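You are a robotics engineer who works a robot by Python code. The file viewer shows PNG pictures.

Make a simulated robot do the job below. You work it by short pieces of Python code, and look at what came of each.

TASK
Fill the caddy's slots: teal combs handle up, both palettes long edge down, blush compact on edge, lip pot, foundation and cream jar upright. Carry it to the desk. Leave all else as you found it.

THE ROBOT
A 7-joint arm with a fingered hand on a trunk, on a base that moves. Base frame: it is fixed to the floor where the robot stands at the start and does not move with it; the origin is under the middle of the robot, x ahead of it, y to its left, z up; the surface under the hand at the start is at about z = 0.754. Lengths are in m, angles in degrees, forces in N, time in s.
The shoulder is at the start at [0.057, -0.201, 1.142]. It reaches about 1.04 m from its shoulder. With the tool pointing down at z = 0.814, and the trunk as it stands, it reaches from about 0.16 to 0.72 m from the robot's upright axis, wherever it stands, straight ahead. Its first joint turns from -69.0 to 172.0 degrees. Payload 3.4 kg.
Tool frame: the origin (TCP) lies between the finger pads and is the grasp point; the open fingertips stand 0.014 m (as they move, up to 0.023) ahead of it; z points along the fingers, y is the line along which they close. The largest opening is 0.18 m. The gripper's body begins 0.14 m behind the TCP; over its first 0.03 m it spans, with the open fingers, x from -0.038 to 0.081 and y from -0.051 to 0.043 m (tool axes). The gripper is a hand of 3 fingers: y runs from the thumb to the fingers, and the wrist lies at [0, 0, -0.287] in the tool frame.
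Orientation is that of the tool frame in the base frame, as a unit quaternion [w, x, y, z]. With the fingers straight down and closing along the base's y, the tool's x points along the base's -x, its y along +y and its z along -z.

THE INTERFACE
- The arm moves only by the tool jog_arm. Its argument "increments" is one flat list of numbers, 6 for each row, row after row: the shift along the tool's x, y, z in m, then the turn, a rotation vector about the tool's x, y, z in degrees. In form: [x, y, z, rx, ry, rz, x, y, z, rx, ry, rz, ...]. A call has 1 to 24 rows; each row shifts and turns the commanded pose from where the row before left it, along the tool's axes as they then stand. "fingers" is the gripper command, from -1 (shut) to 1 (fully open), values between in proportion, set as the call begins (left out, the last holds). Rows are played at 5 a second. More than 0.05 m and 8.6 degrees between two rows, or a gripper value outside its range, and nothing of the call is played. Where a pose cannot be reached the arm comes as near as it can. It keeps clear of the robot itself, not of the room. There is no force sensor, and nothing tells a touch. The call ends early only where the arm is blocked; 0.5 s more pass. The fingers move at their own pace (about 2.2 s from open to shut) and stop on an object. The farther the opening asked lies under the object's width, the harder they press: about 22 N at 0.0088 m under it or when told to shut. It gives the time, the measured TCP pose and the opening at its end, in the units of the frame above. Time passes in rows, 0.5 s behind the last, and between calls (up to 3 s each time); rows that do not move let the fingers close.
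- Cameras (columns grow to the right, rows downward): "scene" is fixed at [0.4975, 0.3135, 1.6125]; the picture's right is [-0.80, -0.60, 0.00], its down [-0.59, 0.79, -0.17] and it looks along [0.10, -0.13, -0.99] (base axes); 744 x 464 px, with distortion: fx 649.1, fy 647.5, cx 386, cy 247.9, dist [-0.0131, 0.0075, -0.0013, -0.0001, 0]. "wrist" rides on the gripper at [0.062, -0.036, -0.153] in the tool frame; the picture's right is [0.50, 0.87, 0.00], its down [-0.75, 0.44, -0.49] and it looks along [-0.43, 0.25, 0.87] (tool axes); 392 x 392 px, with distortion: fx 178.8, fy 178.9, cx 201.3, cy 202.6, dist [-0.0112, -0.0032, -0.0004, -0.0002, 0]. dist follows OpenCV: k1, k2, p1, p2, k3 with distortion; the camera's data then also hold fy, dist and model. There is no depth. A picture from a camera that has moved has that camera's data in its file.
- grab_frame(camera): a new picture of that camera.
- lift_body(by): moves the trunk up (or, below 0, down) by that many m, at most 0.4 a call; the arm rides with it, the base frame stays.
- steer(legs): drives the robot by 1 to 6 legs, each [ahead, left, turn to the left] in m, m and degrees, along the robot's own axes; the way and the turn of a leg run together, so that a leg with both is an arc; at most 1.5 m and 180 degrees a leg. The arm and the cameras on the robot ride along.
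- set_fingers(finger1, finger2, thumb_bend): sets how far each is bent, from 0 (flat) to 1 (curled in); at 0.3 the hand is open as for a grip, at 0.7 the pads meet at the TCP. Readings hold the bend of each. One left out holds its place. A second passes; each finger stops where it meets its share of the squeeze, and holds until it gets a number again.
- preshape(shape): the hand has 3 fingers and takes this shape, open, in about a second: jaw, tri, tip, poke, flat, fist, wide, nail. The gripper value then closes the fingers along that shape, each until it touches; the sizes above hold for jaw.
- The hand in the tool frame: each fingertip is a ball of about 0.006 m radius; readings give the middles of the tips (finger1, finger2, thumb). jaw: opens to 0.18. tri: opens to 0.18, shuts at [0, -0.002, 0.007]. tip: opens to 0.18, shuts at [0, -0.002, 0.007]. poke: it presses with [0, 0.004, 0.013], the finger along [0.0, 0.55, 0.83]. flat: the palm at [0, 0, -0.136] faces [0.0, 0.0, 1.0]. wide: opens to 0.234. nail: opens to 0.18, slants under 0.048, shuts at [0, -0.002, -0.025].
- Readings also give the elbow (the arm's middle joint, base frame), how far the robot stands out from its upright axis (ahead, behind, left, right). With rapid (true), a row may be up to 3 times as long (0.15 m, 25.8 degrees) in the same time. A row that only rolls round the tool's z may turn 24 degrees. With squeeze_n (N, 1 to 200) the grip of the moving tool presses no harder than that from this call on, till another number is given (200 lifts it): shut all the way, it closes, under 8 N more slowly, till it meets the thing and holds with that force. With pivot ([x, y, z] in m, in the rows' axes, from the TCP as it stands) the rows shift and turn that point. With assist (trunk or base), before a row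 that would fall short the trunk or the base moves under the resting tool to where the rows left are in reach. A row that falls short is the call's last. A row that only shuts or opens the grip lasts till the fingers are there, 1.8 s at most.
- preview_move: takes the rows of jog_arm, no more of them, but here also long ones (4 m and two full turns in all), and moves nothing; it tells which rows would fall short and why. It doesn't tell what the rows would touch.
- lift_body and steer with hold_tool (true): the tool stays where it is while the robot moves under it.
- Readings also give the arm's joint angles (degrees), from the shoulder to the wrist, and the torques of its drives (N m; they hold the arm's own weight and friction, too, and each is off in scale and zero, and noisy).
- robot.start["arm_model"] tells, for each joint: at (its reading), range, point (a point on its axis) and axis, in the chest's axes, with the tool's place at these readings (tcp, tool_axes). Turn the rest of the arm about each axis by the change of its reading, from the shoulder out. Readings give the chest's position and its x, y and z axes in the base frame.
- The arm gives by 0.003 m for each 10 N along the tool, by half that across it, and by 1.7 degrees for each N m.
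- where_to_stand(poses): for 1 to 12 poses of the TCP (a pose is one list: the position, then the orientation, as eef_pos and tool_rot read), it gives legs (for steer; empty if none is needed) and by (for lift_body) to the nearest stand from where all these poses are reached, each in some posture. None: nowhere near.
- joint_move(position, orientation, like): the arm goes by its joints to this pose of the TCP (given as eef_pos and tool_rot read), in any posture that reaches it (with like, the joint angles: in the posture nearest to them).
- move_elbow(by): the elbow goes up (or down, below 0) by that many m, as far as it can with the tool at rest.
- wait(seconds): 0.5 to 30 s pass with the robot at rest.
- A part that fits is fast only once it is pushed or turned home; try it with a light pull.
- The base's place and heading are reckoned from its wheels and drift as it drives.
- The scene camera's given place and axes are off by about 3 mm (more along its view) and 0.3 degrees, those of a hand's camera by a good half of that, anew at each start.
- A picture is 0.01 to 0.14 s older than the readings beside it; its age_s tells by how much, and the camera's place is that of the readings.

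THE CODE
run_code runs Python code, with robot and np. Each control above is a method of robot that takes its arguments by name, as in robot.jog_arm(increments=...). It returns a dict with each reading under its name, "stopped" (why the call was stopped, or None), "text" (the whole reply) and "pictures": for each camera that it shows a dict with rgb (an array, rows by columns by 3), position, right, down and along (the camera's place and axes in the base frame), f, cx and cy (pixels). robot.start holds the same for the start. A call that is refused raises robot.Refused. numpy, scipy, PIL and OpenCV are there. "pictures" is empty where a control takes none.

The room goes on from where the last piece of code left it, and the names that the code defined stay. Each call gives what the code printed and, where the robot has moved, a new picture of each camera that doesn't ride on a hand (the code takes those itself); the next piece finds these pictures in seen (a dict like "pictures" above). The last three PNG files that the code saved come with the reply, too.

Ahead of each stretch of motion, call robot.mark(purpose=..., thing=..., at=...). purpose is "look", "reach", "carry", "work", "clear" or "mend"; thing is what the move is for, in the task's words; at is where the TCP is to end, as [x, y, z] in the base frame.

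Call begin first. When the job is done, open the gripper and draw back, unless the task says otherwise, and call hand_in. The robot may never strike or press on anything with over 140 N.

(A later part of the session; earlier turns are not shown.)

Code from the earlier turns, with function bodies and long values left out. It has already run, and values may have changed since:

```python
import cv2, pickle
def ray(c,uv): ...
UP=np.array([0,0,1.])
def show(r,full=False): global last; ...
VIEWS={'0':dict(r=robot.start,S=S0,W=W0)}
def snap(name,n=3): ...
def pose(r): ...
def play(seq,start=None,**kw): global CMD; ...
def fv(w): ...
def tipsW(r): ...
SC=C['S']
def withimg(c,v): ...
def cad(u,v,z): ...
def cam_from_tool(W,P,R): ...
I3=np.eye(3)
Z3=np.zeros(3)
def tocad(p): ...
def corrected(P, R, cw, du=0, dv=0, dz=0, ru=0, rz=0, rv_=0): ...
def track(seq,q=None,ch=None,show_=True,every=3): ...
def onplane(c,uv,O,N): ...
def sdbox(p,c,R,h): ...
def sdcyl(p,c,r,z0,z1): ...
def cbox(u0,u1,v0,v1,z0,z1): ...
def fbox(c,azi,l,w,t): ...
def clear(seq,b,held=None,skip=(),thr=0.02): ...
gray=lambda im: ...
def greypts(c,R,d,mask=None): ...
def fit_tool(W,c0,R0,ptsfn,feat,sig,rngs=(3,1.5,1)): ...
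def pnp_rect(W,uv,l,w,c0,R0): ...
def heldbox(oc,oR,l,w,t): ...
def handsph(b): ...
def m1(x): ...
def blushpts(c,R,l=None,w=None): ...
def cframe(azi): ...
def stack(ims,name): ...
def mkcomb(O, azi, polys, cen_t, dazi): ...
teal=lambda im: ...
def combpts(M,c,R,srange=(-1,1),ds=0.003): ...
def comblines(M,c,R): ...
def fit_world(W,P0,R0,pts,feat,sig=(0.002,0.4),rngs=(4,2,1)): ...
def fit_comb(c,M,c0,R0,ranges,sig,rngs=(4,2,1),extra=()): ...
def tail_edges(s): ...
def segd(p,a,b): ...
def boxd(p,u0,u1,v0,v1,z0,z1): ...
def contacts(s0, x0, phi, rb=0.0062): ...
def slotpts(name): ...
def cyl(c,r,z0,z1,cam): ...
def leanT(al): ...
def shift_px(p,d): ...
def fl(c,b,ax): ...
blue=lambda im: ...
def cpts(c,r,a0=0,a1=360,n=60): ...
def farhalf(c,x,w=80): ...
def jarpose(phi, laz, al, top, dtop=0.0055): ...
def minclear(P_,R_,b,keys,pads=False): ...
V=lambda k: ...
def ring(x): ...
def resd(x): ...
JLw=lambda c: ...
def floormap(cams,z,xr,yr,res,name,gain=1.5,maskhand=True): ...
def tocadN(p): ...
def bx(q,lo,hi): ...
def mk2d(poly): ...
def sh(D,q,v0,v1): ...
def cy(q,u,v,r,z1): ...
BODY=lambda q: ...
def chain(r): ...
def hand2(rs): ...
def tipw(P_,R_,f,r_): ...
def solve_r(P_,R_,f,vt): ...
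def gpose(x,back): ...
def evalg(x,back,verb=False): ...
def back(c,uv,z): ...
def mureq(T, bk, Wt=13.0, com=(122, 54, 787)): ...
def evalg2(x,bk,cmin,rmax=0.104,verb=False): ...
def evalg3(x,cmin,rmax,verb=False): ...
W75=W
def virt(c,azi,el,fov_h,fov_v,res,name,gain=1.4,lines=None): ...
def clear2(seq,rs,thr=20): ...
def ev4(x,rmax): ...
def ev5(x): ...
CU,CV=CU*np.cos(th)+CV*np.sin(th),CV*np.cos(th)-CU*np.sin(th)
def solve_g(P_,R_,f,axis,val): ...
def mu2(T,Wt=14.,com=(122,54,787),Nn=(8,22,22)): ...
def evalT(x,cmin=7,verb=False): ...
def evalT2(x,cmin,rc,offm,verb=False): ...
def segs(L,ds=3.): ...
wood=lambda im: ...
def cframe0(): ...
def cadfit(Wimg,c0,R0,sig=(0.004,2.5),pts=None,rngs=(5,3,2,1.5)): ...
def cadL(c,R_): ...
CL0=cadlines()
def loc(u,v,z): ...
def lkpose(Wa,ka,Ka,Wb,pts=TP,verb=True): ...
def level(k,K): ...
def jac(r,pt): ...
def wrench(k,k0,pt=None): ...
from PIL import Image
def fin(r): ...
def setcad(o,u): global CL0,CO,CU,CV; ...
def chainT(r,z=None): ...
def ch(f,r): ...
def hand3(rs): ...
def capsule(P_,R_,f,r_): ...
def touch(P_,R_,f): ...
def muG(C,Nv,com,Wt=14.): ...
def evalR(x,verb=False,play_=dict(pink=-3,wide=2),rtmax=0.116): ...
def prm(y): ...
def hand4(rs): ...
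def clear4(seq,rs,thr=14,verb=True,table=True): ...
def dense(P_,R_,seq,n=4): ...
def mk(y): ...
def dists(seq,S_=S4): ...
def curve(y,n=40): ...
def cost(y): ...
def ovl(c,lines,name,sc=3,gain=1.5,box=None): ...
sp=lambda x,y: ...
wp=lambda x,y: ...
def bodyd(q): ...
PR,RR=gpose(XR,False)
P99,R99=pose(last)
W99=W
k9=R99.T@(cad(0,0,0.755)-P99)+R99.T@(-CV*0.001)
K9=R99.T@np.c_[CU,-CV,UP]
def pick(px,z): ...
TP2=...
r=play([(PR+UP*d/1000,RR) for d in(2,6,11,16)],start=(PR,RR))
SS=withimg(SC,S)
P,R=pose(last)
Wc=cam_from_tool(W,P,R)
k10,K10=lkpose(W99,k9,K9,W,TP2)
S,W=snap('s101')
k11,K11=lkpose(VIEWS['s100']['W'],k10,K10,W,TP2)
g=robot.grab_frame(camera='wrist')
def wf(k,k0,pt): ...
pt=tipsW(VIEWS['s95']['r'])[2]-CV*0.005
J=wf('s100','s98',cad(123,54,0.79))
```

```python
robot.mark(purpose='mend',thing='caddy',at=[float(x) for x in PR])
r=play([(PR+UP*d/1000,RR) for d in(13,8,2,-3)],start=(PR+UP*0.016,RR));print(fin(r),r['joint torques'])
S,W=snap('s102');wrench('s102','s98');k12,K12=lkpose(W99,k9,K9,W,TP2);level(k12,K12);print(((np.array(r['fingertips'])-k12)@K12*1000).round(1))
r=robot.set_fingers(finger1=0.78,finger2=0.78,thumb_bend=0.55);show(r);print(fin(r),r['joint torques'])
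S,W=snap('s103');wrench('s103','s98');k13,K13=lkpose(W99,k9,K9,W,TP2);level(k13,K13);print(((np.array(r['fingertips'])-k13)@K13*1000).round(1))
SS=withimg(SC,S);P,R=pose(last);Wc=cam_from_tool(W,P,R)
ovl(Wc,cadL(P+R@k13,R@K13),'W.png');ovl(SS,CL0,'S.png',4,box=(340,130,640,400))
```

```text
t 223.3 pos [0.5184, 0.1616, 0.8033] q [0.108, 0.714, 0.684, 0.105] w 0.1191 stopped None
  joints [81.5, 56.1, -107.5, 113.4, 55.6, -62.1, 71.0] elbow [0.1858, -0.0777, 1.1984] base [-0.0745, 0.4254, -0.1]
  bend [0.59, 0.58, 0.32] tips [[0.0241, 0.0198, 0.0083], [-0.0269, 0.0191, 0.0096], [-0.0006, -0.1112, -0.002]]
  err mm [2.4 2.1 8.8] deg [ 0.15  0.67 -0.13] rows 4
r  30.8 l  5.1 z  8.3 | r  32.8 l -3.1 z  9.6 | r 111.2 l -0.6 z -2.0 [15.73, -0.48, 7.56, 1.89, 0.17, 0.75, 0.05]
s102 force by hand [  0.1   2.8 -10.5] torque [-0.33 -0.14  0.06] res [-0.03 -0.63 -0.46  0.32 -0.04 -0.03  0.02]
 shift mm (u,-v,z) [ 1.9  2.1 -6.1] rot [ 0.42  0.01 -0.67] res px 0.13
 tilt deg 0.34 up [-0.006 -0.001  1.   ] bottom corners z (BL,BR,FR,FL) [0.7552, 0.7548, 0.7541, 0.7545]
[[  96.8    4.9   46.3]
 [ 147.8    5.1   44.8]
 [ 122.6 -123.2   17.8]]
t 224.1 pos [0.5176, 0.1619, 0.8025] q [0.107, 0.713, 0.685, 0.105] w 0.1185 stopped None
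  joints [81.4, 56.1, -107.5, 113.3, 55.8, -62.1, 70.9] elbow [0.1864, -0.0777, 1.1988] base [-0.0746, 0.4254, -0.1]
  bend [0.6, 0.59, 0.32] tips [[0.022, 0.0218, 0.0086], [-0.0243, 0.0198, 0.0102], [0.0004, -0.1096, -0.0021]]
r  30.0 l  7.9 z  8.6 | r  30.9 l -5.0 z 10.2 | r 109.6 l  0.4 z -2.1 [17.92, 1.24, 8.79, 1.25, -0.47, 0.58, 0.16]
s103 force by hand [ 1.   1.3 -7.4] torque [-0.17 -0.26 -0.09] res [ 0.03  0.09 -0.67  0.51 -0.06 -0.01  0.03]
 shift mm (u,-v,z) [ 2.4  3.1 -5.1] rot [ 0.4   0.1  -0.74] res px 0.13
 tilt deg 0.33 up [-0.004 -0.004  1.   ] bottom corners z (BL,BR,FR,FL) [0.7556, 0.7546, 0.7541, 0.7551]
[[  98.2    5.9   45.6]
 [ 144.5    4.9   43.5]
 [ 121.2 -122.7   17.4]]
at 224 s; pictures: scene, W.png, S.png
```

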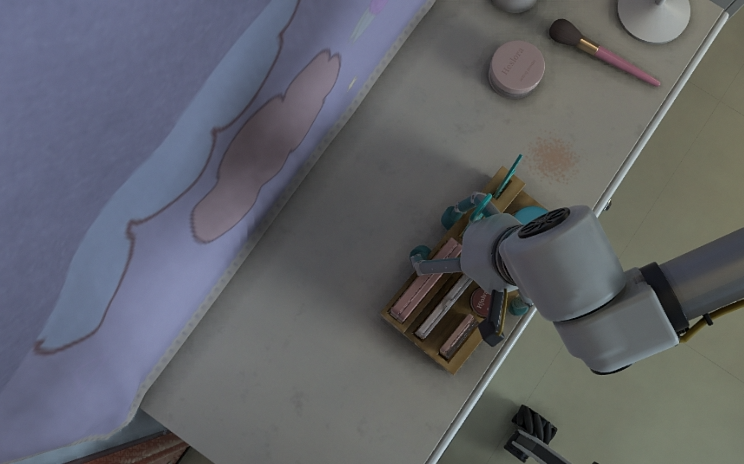

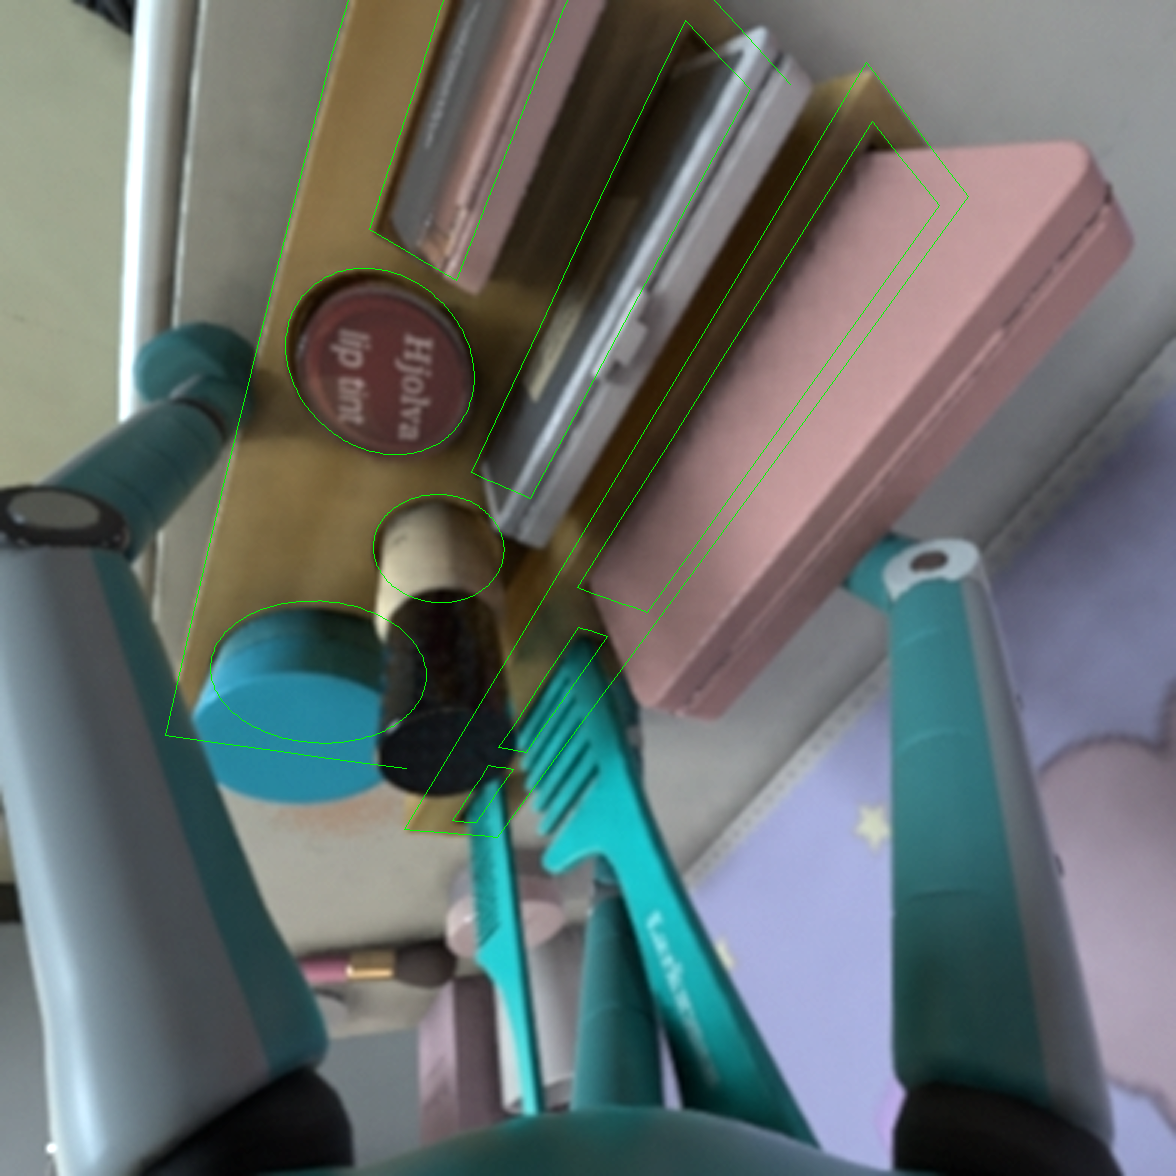

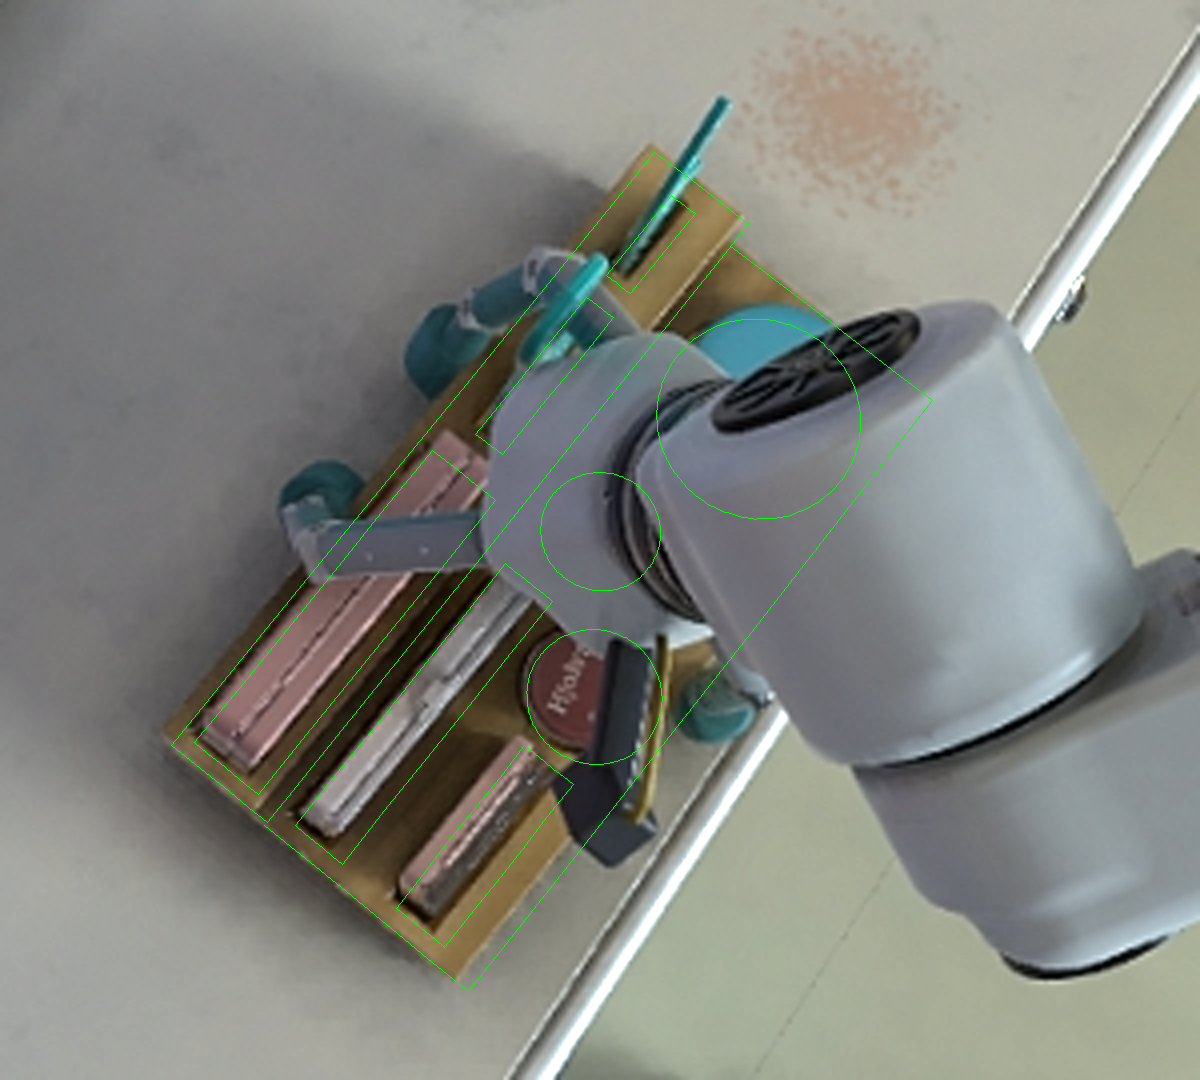

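```python
r=robot.set_fingers(thumb_bend=0.6);show(r);print(fin(r),r['joint torques'])
S,W=snap('s104');wrench('s104','s98');k14,K14=lkpose(W99,k9,K9,W,TP2);level(k14,K14);print(((np.array(r['fingertips'])-k14)@K14*1000).round(1))
SS=withimg(SC,S);P,R=pose(last);Wc=cam_from_tool(W,P,R)
ovl(Wc,cadL(P+R@k14,R@K14),'W.png',2)
```

```text
t 225.2 pos [0.5174, 0.1616, 0.8023] q [0.107, 0.714, 0.684, 0.104] w 0.118 stopped None
  joints [81.4, 56.1, -107.5, 113.4, 55.7, -62.0, 71.0] elbow [0.186, -0.08, 1.1986] base [-0.0745, 0.4254, -0.1]
  bend [0.59, 0.59, 0.33] tips [[0.022, 0.0218, 0.0086], [-0.0227, 0.0198, 0.0118], [0.0004, -0.1096, -0.0021]]
r  30.0 l  7.9 z  8.6 | r  29.6 l -5.8 z 11.8 | r 109.6 l  0.4 z -2.1 [18.02, 0.89, 9.65, 1.0, -0.55, 0.73, -0.02]
s104 force by hand [ 1.8  1.4 -7.1] torque [-0.11 -0.1   0.09] res [-0.21  0.01 -0.1   0.22 -0.02 -0.01  0.  ]
 shift mm (u,-v,z) [ 2.3  3.3 -4.9] rot [ 0.48  0.04 -0.67] res px 0.19
 tilt deg 0.26 up [-0.004 -0.002  1.   ] bottom corners z (BL,BR,FR,FL) [0.7555, 0.755, 0.7545, 0.755]
[[  98.4    5.7   45.3]
 [ 143.1    5.1   41.6]
 [ 121.2 -122.9   17.2]]
at 225 s; pictures: scene, W.png
```

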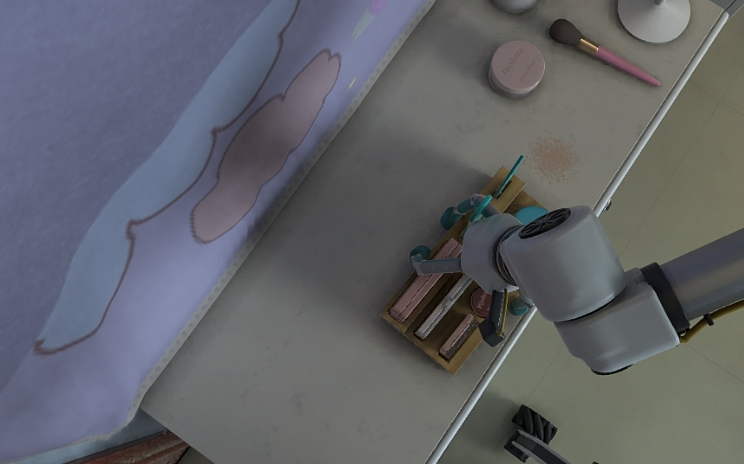

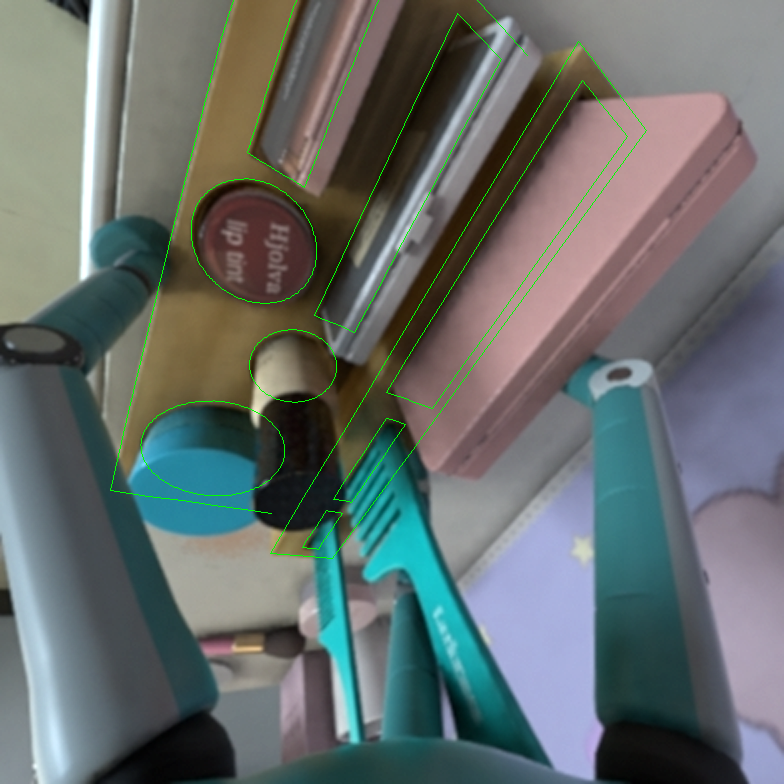

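```python
r=robot.jog_arm(increments=[0]*6,fingers=-1,squeeze_n=200);show(r);print(r['shape'],fin(r),r['joint torques'])
S,W=snap('s105');wrench('s105','s98');k15,K15=lkpose(VIEWS['s104']['W'],k14,K14,W,TP2);level(k15,K15);print(((np.array(r['fingertips'])-k15)@K15*1000).round(1))
SS=withimg(SC,S);P,R=pose(last);Wc=cam_from_tool(W,P,R)
ovl(Wc,cadL(P+R@k15,R@K15),'W.png',2);ovl(SS,cadL(P+R@k15,R@K15),'S.png',4,box=(340,130,640,400))
```

```text
t 226.0 pos [0.5219, 0.162, 0.7998] q [0.111, 0.714, 0.683, 0.108] w 0.117 stopped None
  joints [81.2, 56.2, -107.5, 113.4, 54.6, -61.7, 71.5] elbow [0.1854, -0.0807, 1.1937] base [-0.0744, 0.4254, -0.1]
  bend [0.61, 0.63, 0.32] tips [[0.0198, 0.0168, 0.0088], [-0.0159, 0.0165, 0.0095], [0.0005, -0.115, -0.004]]
wide r  25.5 l  4.6 z  8.8 | r  22.0 l -6.3 z  9.5 | r 115.0 l  0.5 z -4.0 [15.91, 1.62, 7.46, 4.48, 0.88, -0.23, 0.13]
s105 force by hand [-7.6  1.9 -2.9] torque [-0.31 -0.44 -0.02] res [-0.49  0.26 -0.67  0.89 -0.1  -0.01  0.04]
 shift mm (u,-v,z) [-0.2 -4.4  1.3] rot [-0.95 -0.04 -0.02] res px 0.13
 tilt deg 0.13 up [ 0.001 -0.002  1.   ] bottom corners z (BL,BR,FR,FL) [0.7535, 0.753, 0.7531, 0.7536]
[[ 100.9    5.    43.4]
 [ 136.6    5.3   42.6]
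 [ 121.4 -124.1   15.1]]
at 226 s; pictures: scene, W.png, S.png
```

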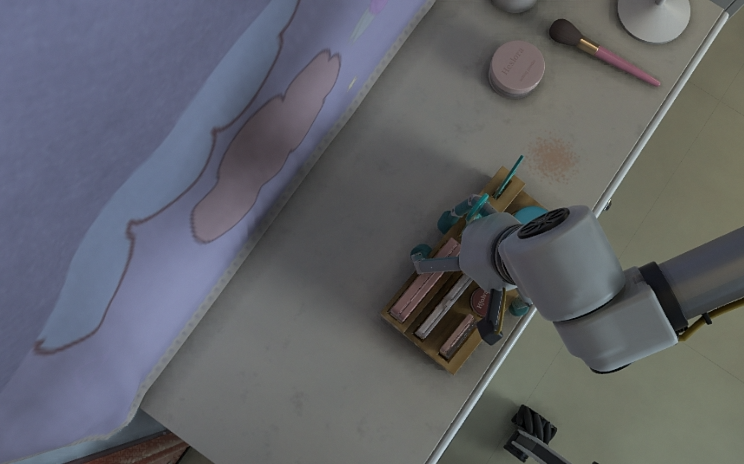

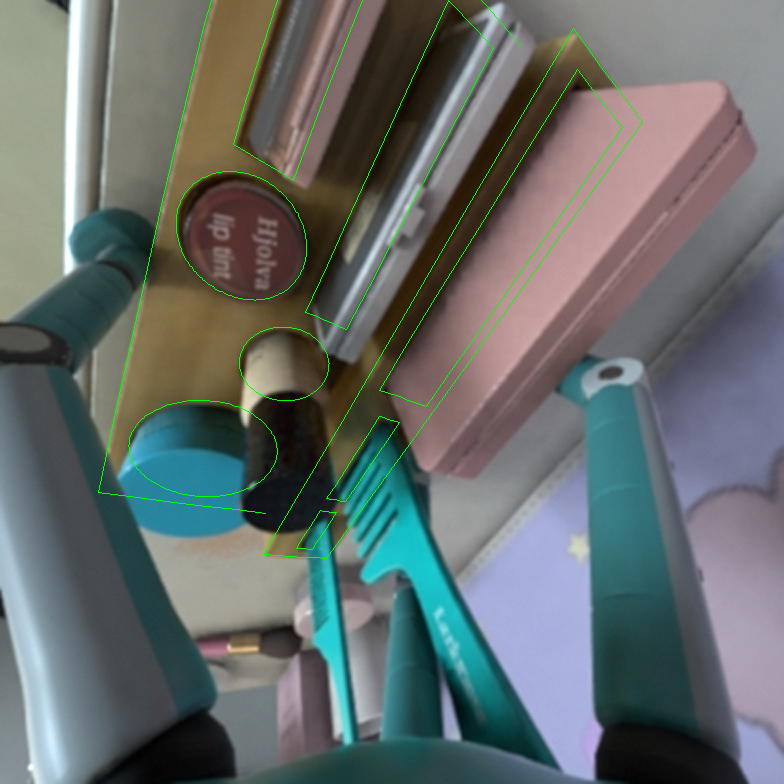

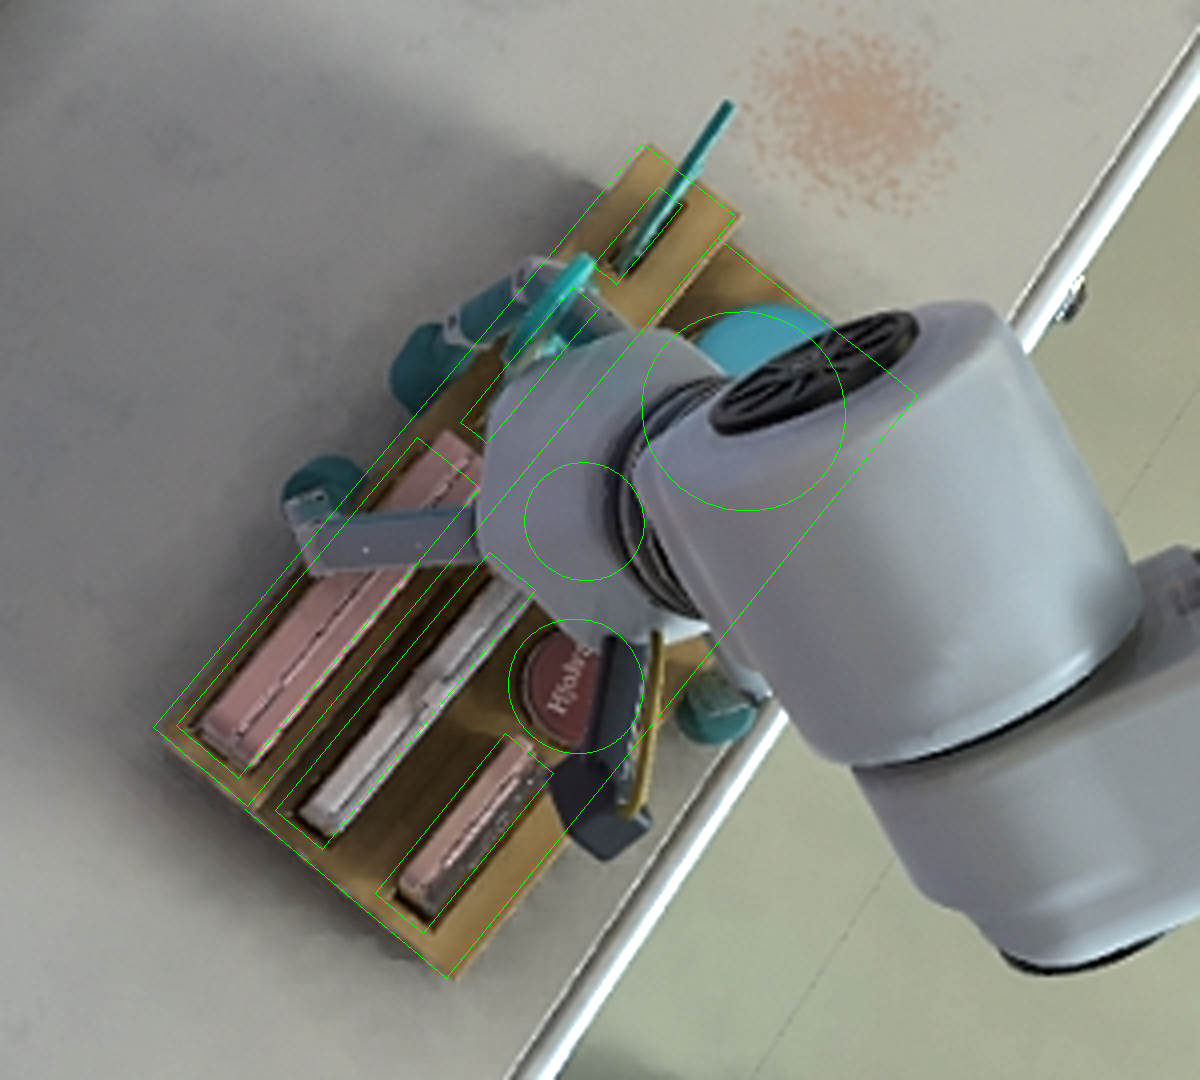

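```python
robot.mark(purpose='carry',thing='caddy',at=[float(x) for x in PR+UP*0.014])
r=play([(PR+UP*d/1000,RR) for d in(-1,2,6,10,13)],start=(PR-UP*0.003,RR));print(fin(r),r['joint torques'])
S,W=snap('s106');wrench('s106','s98');k16,K16=lkpose(VIEWS['s105']['W'],k15,K15,W,TP2);level(k16,K16);print(((np.array(r['fingertips'])-k16)@K16*1000).round(1))
SS=withimg(SC,S);P,R=pose(last);Wc=cam_from_tool(W,P,R)
ovl(Wc,cadL(P+R@k16,R@K16),'W.png',2);ovl(SS,cadL(P+R@k16,R@K16),'S.png',4,box=(340,130,640,400))
```

```text
t 227.6 pos [0.5157, 0.1594, 0.8097] q [0.116, 0.713, 0.683, 0.112] w 0.1166 stopped None
  joints [81.4, 57.5, -107.2, 115.5, 53.9, -62.5, 72.1] elbow [0.1795, -0.0806, 1.1959] base [-0.0746, 0.4254, -0.1]
  bend [0.68, 0.69, 0.33] tips [[0.0059, 0.0146, 0.0055], [-0.0025, 0.013, 0.0063], [0.0003, -0.1151, -0.0058]]
  err mm [-0.3 -0.1 -0.8] deg [ 0.05 -0.55 -0.14] rows 5
r  12.4 l  9.7 z  5.5 | r   8.7 l-10.0 z  6.3 | r 115.1 l  0.3 z -5.8 [27.32, 2.22, 18.01, 2.37, -1.98, 0.48, 0.02]
s106 force by hand [-1.   0.4 14.7] torque [ 0.07 -0.01  0.02] res [-0.83  0.33  0.74 -0.    0.    0.   -0.01]
 shift mm (u,-v,z) [-1.6 -2.6 -3.7] rot [0.86 0.04 1.03] res px 0.49
 tilt deg 1.54 up [-0.027 -0.     1.   ] bottom corners z (BL,BR,FR,FL) [0.7605, 0.7603, 0.7571, 0.7573]
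[[ 117.5    5.2   48.6]
 [ 125.9    3.9   47.4]
 [ 122.  -122.2   21.5]]
at 228 s; pictures: scene, W.png, S.png
```

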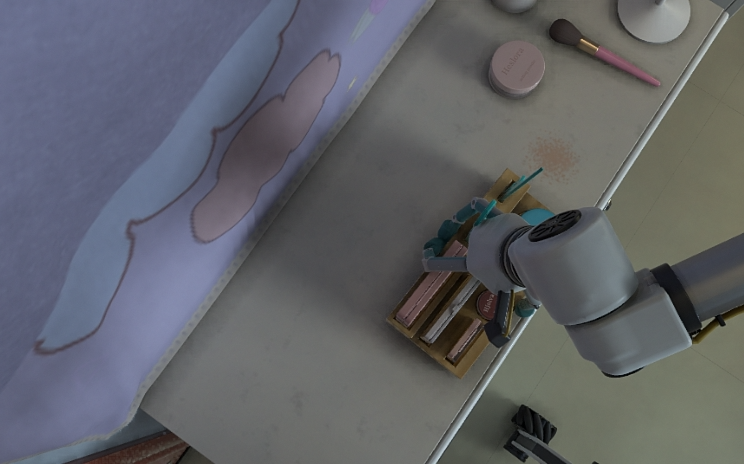

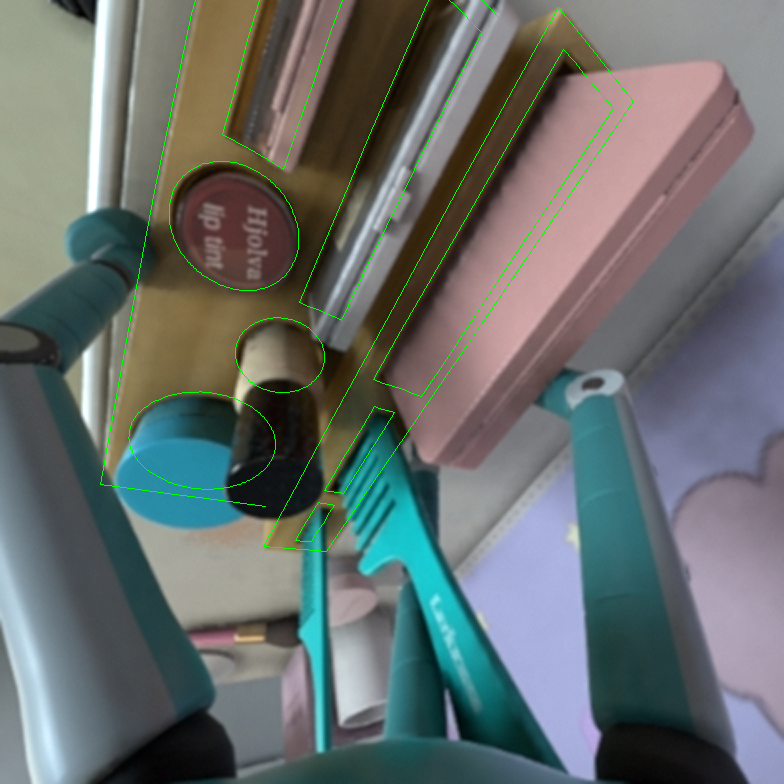

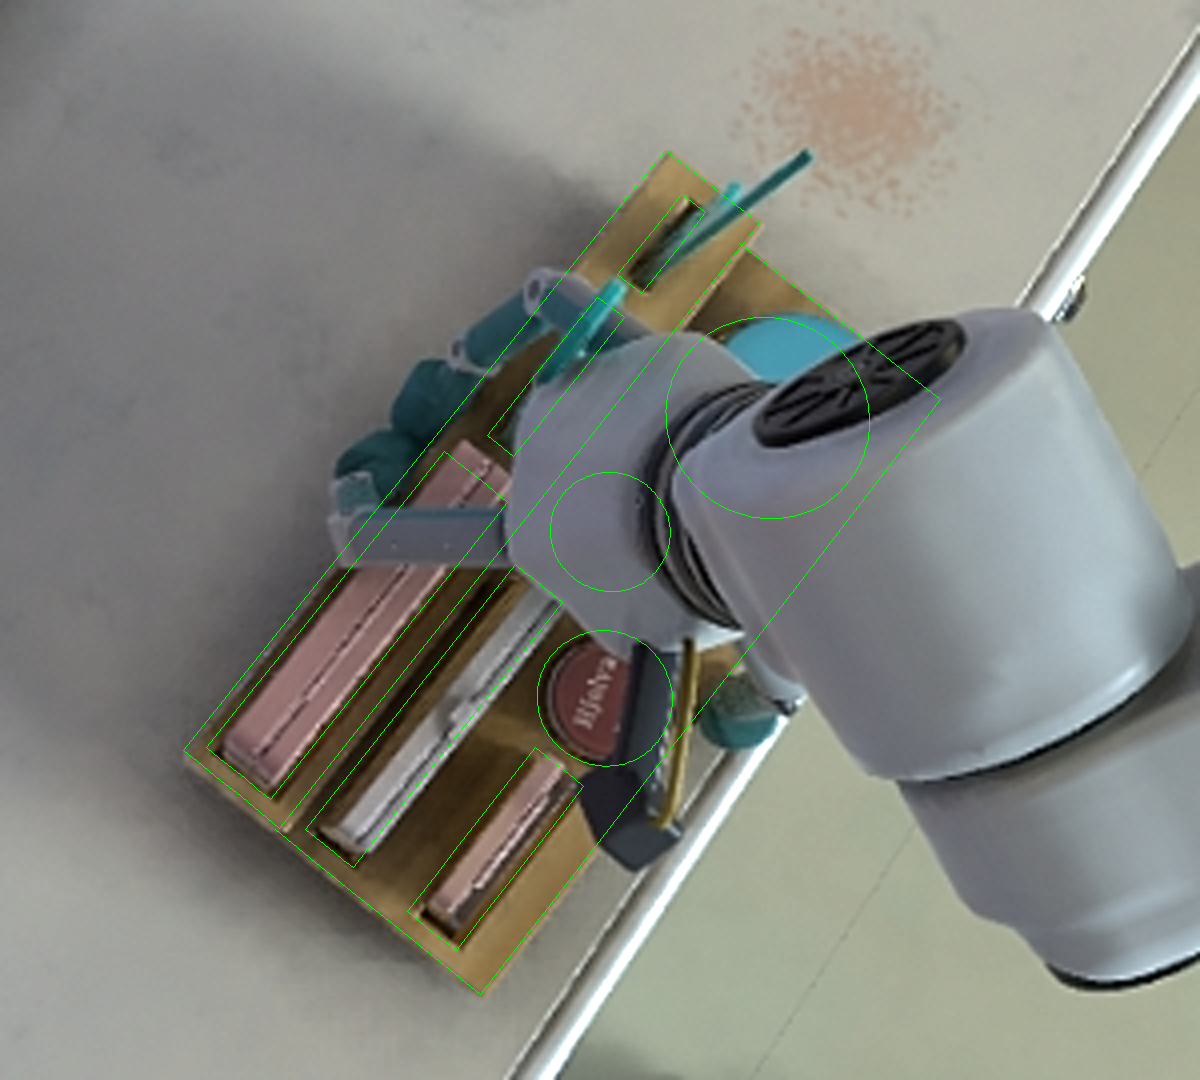

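```python
r=robot.wait(seconds=1.0);show(r);print(fin(r),r['joint torques'])
S,W=snap('s107');wrench('s107','s98');k17,K17=lkpose(VIEWS['s106']['W'],k16,K16,W,TP2);level(k17,K17);print(((np.array(r['fingertips'])-k17)@K17*1000).round(1))
kk,KK=lkpose(W99,k9,K9,W,TP2);level(kk,KK);print(((np.array(r['fingertips'])-kk)@KK*1000).round(1))
SS=withimg(SC,S);P,R=pose(last);Wc=cam_from_tool(W,P,R)
ovl(Wc,cadL(P+R@kk,R@KK),'W.png',3)
```

```text
t 228.6 pos [0.5159, 0.1596, 0.8098] q [0.116, 0.713, 0.682, 0.113] w 0.1166 stopped None
  joints [81.4, 57.5, -107.2, 115.5, 53.8, -62.5, 72.1] elbow [0.1795, -0.0806, 1.1959] base [-0.0745, 0.4254, -0.1]
  bend [0.68, 0.69, 0.33] tips [[0.0059, 0.0146, 0.0055], [-0.0025, 0.013, 0.0063], [0.0003, -0.1151, -0.0058]]
r  12.4 l  9.7 z  5.5 | r   8.7 l-10.0 z  6.3 | r 115.1 l  0.3 z -5.8 [26.94, 0.89, 17.99, 1.71, -1.93, 0.42, 0.02]
s107 force by hand [ 0.1  0.8 13.2] torque [-0.11  0.2  -0.02] res [-0.77 -0.76  1.06 -0.36  0.03 -0.03 -0.01]
 shift mm (u,-v,z) [ 0. -0. -0.] rot [-0.   -0.   -0.01] res px 0.02
 tilt deg 1.64 up [-0.029 -0.002  1.   ] bottom corners z (BL,BR,FR,FL) [0.7608, 0.7602, 0.7568, 0.7574]
[[ 117.5    5.2   48.6]
 [ 125.9    3.9   47.4]
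 [ 122.  -122.1   21.5]]
 shift mm (u,-v,z) [ 0.1 -3.3 -7.1] rot [1.17 0.39 0.62] res px 0.55
 tilt deg 2.46 up [-0.042 -0.007  0.999] bottom corners z (BL,BR,FR,FL) [0.7626, 0.7605, 0.7555, 0.7576]
[[ 117.8    5.2   47.5]
 [ 126.2    3.8   46.4]
 [ 121.9 -122.5   22.1]]
at 229 s; pictures: scene, W.png
```

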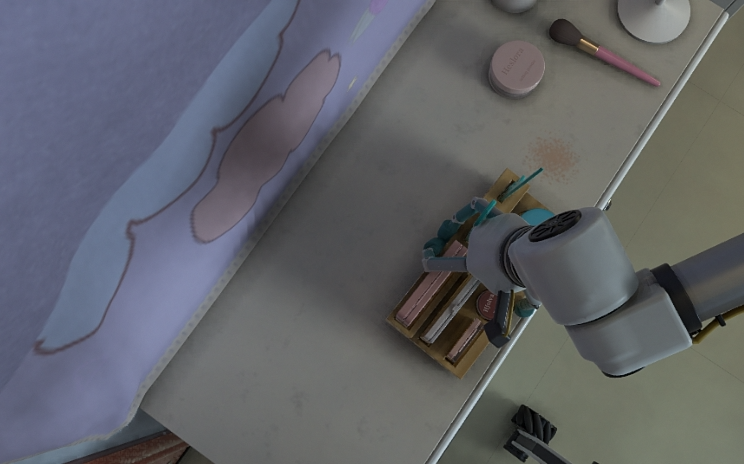

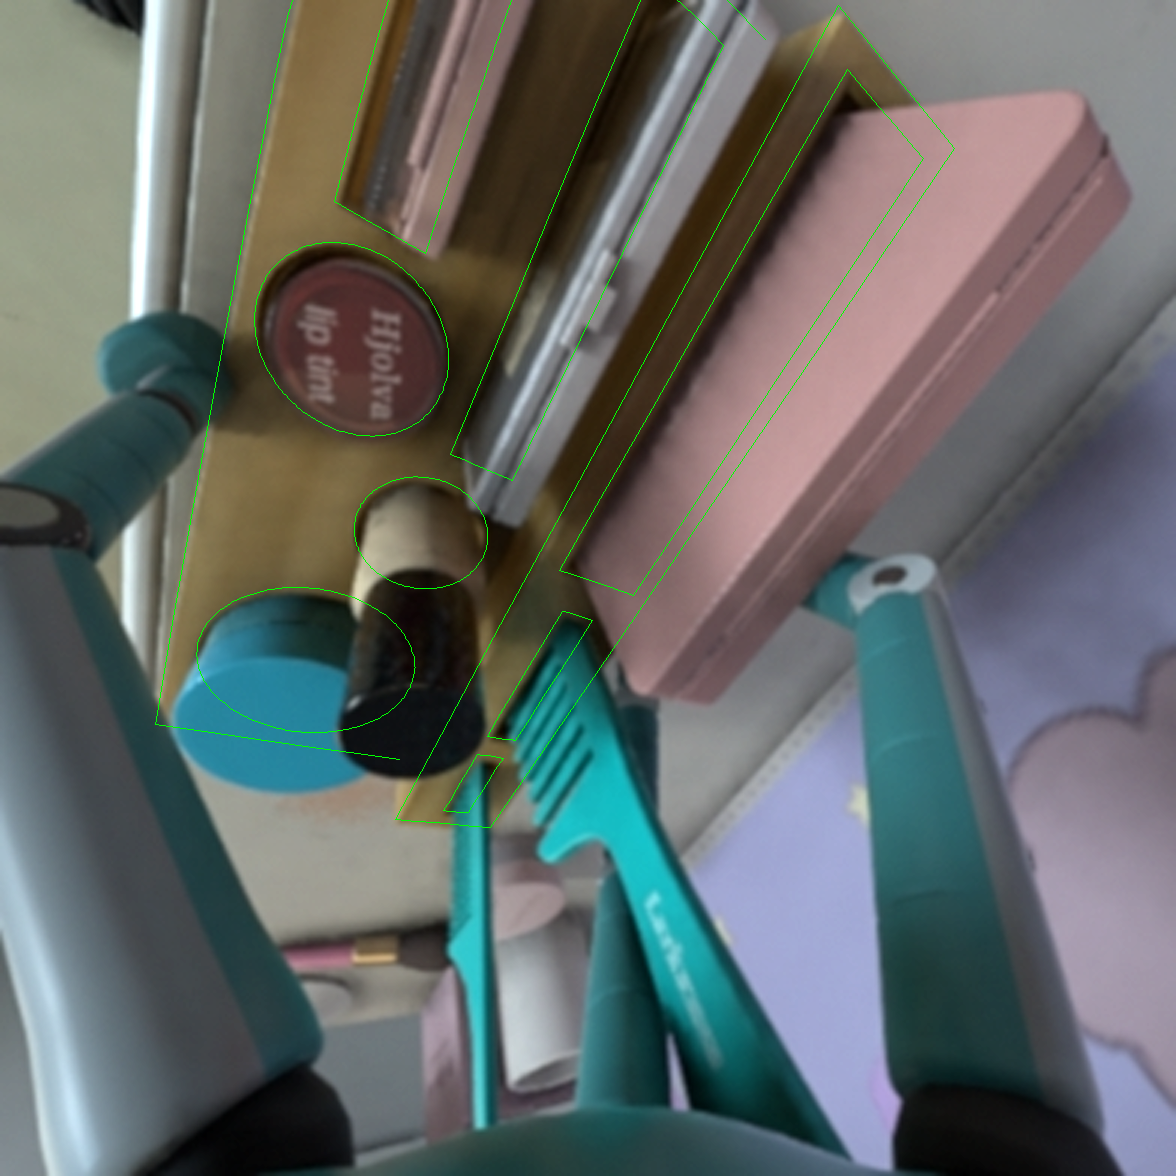

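```python
r=play([(PR+UP*d/1000,RR) for d in(15.5,19)],start=(PR+UP*0.013,RR));print(fin(r),r['joint torques'])
S,W=snap('s108');wrench('s108','s98');k18,K18=lkpose(VIEWS['s107']['W'],k17,K17,W,TP2);level(k18,K18);print(((np.array(r['fingertips'])-k18)@K18*1000).round(1))
SS=withimg(SC,S);P,R=pose(last);Wc=cam_from_tool(W,P,R)
ovl(Wc,cadL(P+R@k18,R@K18),'W.png',2)
```

```text
t 229.4 pos [0.5166, 0.1597, 0.8158] q [0.116, 0.713, 0.682, 0.113] w 0.1166 stopped None
  joints [81.9, 57.7, -106.8, 115.9, 54.4, -63.1, 71.9] elbow [0.1773, -0.0829, 1.2012] base [-0.0745, 0.4254, -0.1]
  bend [0.68, 0.69, 0.33] tips [[0.0059, 0.0146, 0.0055], [-0.0025, 0.013, 0.0063], [0.0003, -0.1151, -0.0058]]
  err mm [ 0.6  0.2 -0.7] deg [ 0.14 -0.65 -0.21] rows 2
r  12.4 l  9.7 z  5.5 | r   8.7 l-10.0 z  6.3 | r 115.1 l  0.3 z -5.8 [27.46, 1.52, 18.48, 2.28, -1.83, 0.33, -0.06]
s108 force by hand [-1.5  0.5 15.7] torque [-0.    0.18  0.07] res [-0.84 -0.35  1.13 -0.35  0.03 -0.01 -0.02]
 shift mm (u,-v,z) [0. 0. 0.] rot [ 0.06 -0.    0.  ] res px 0.04
 tilt deg 1.7 up [-0.03  -0.002  1.   ] bottom corners z (BL,BR,FR,FL) [0.7669, 0.7662, 0.7627, 0.7634]
[[ 117.5    5.3   48.6]
 [ 125.9    3.9   47.3]
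 [ 122.  -122.2   21.6]]
at 229 s; pictures: scene, W.png
```

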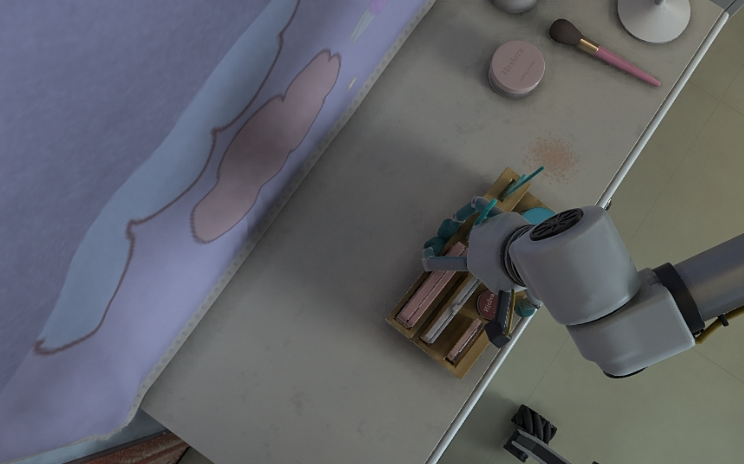

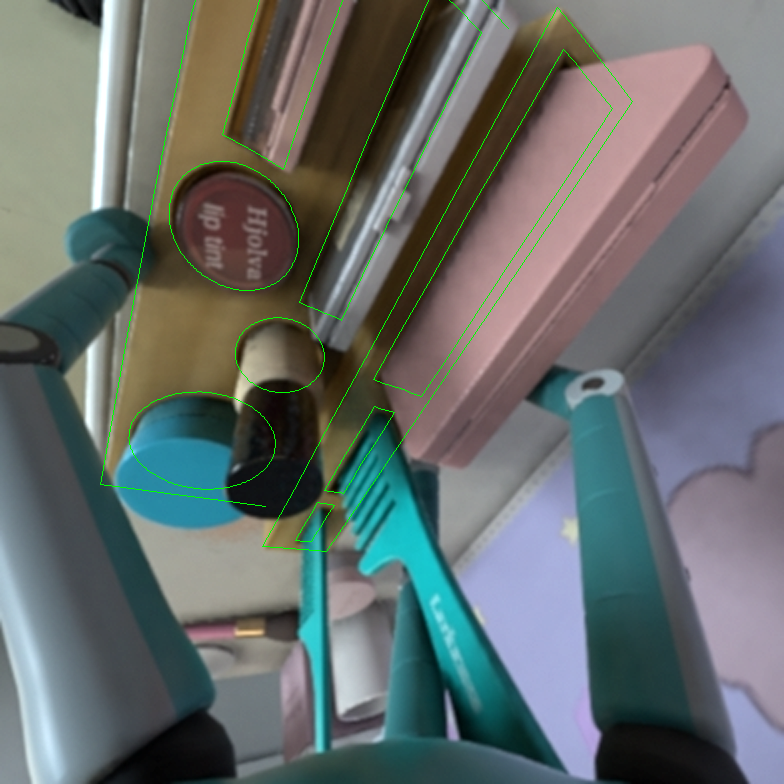

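```python
r75=VIEWS['s75']['r'];P75,R75=pose(r75);C75=cam_from_tool(W75,P75,R75);print(C75['position'],C75['along'],r75['robot x, y, heading'])
im=cv2.resize(W75['rgb'],None,fx=3,fy=3,interpolation=cv2.INTER_CUBIC);Image.fromarray(im[::-1,::-1]).save('W.png')
```

```text
[0.4236 0.0551 1.0682] [-0.8187 -0.3427 -0.4608] [-0.0745, 0.4254, -0.1]
at 229 s; pictures: W.png
```

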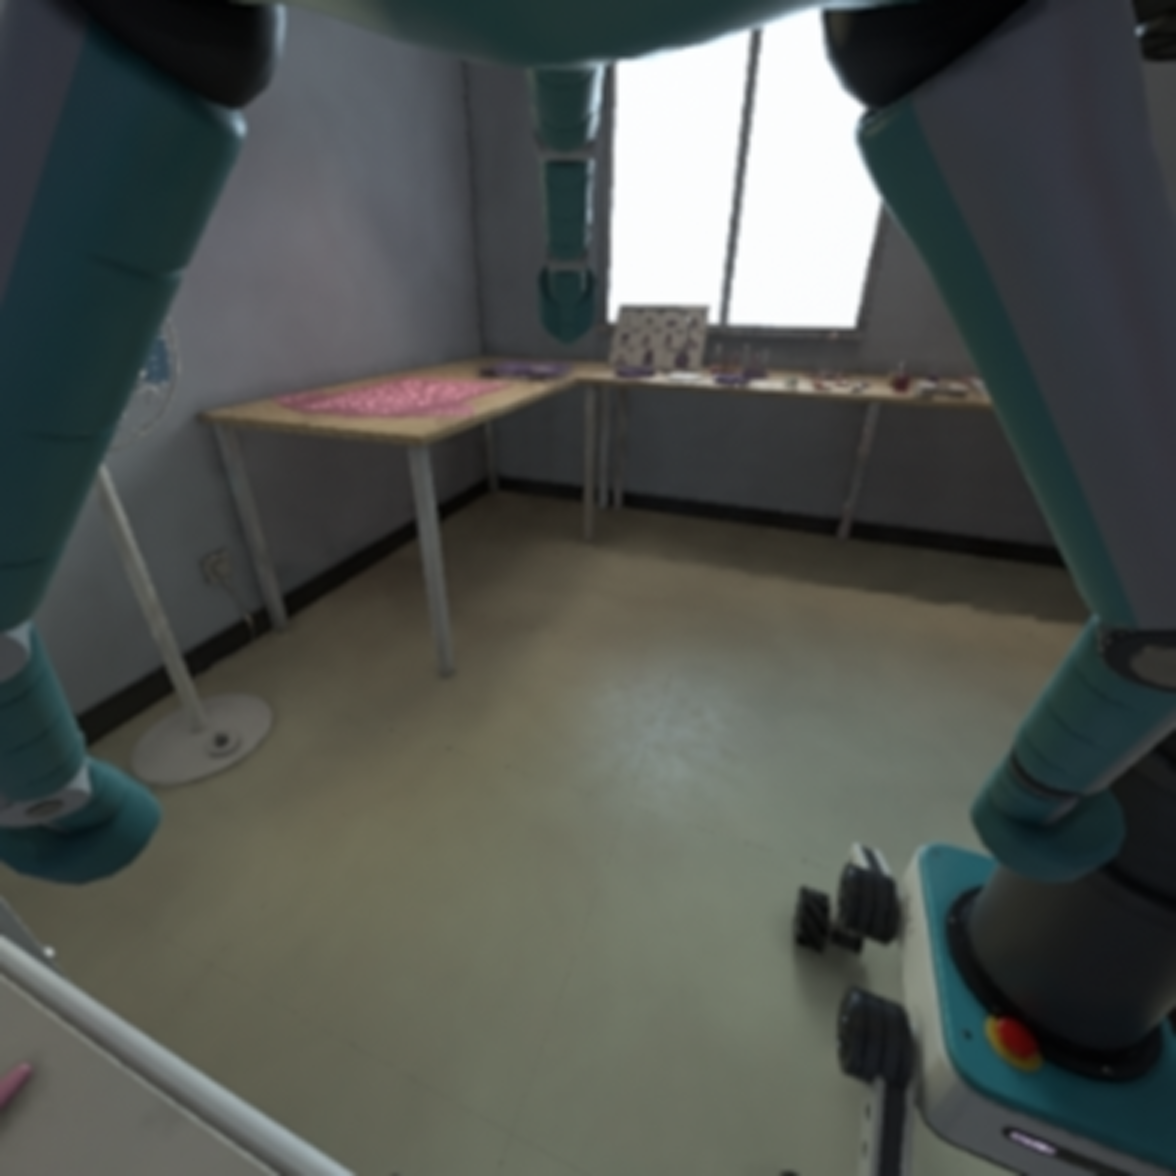

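```python
a=virt(C75,192,-8,56,16,1500,None,gain=1.7);b=virt(C75,218,-12,44,16,1500,None,gain=1.7)
Image.fromarray(np.vstack([np.array(a),np.array(b)])).save('W.png')
floormap([C75],0.75,(-2.4,-0.4),(-1.7,1.4),0.0025,'S.png',gain=1.5,maskhand=False);
```

```text
at 229 s; pictures: W.png, S.png
```

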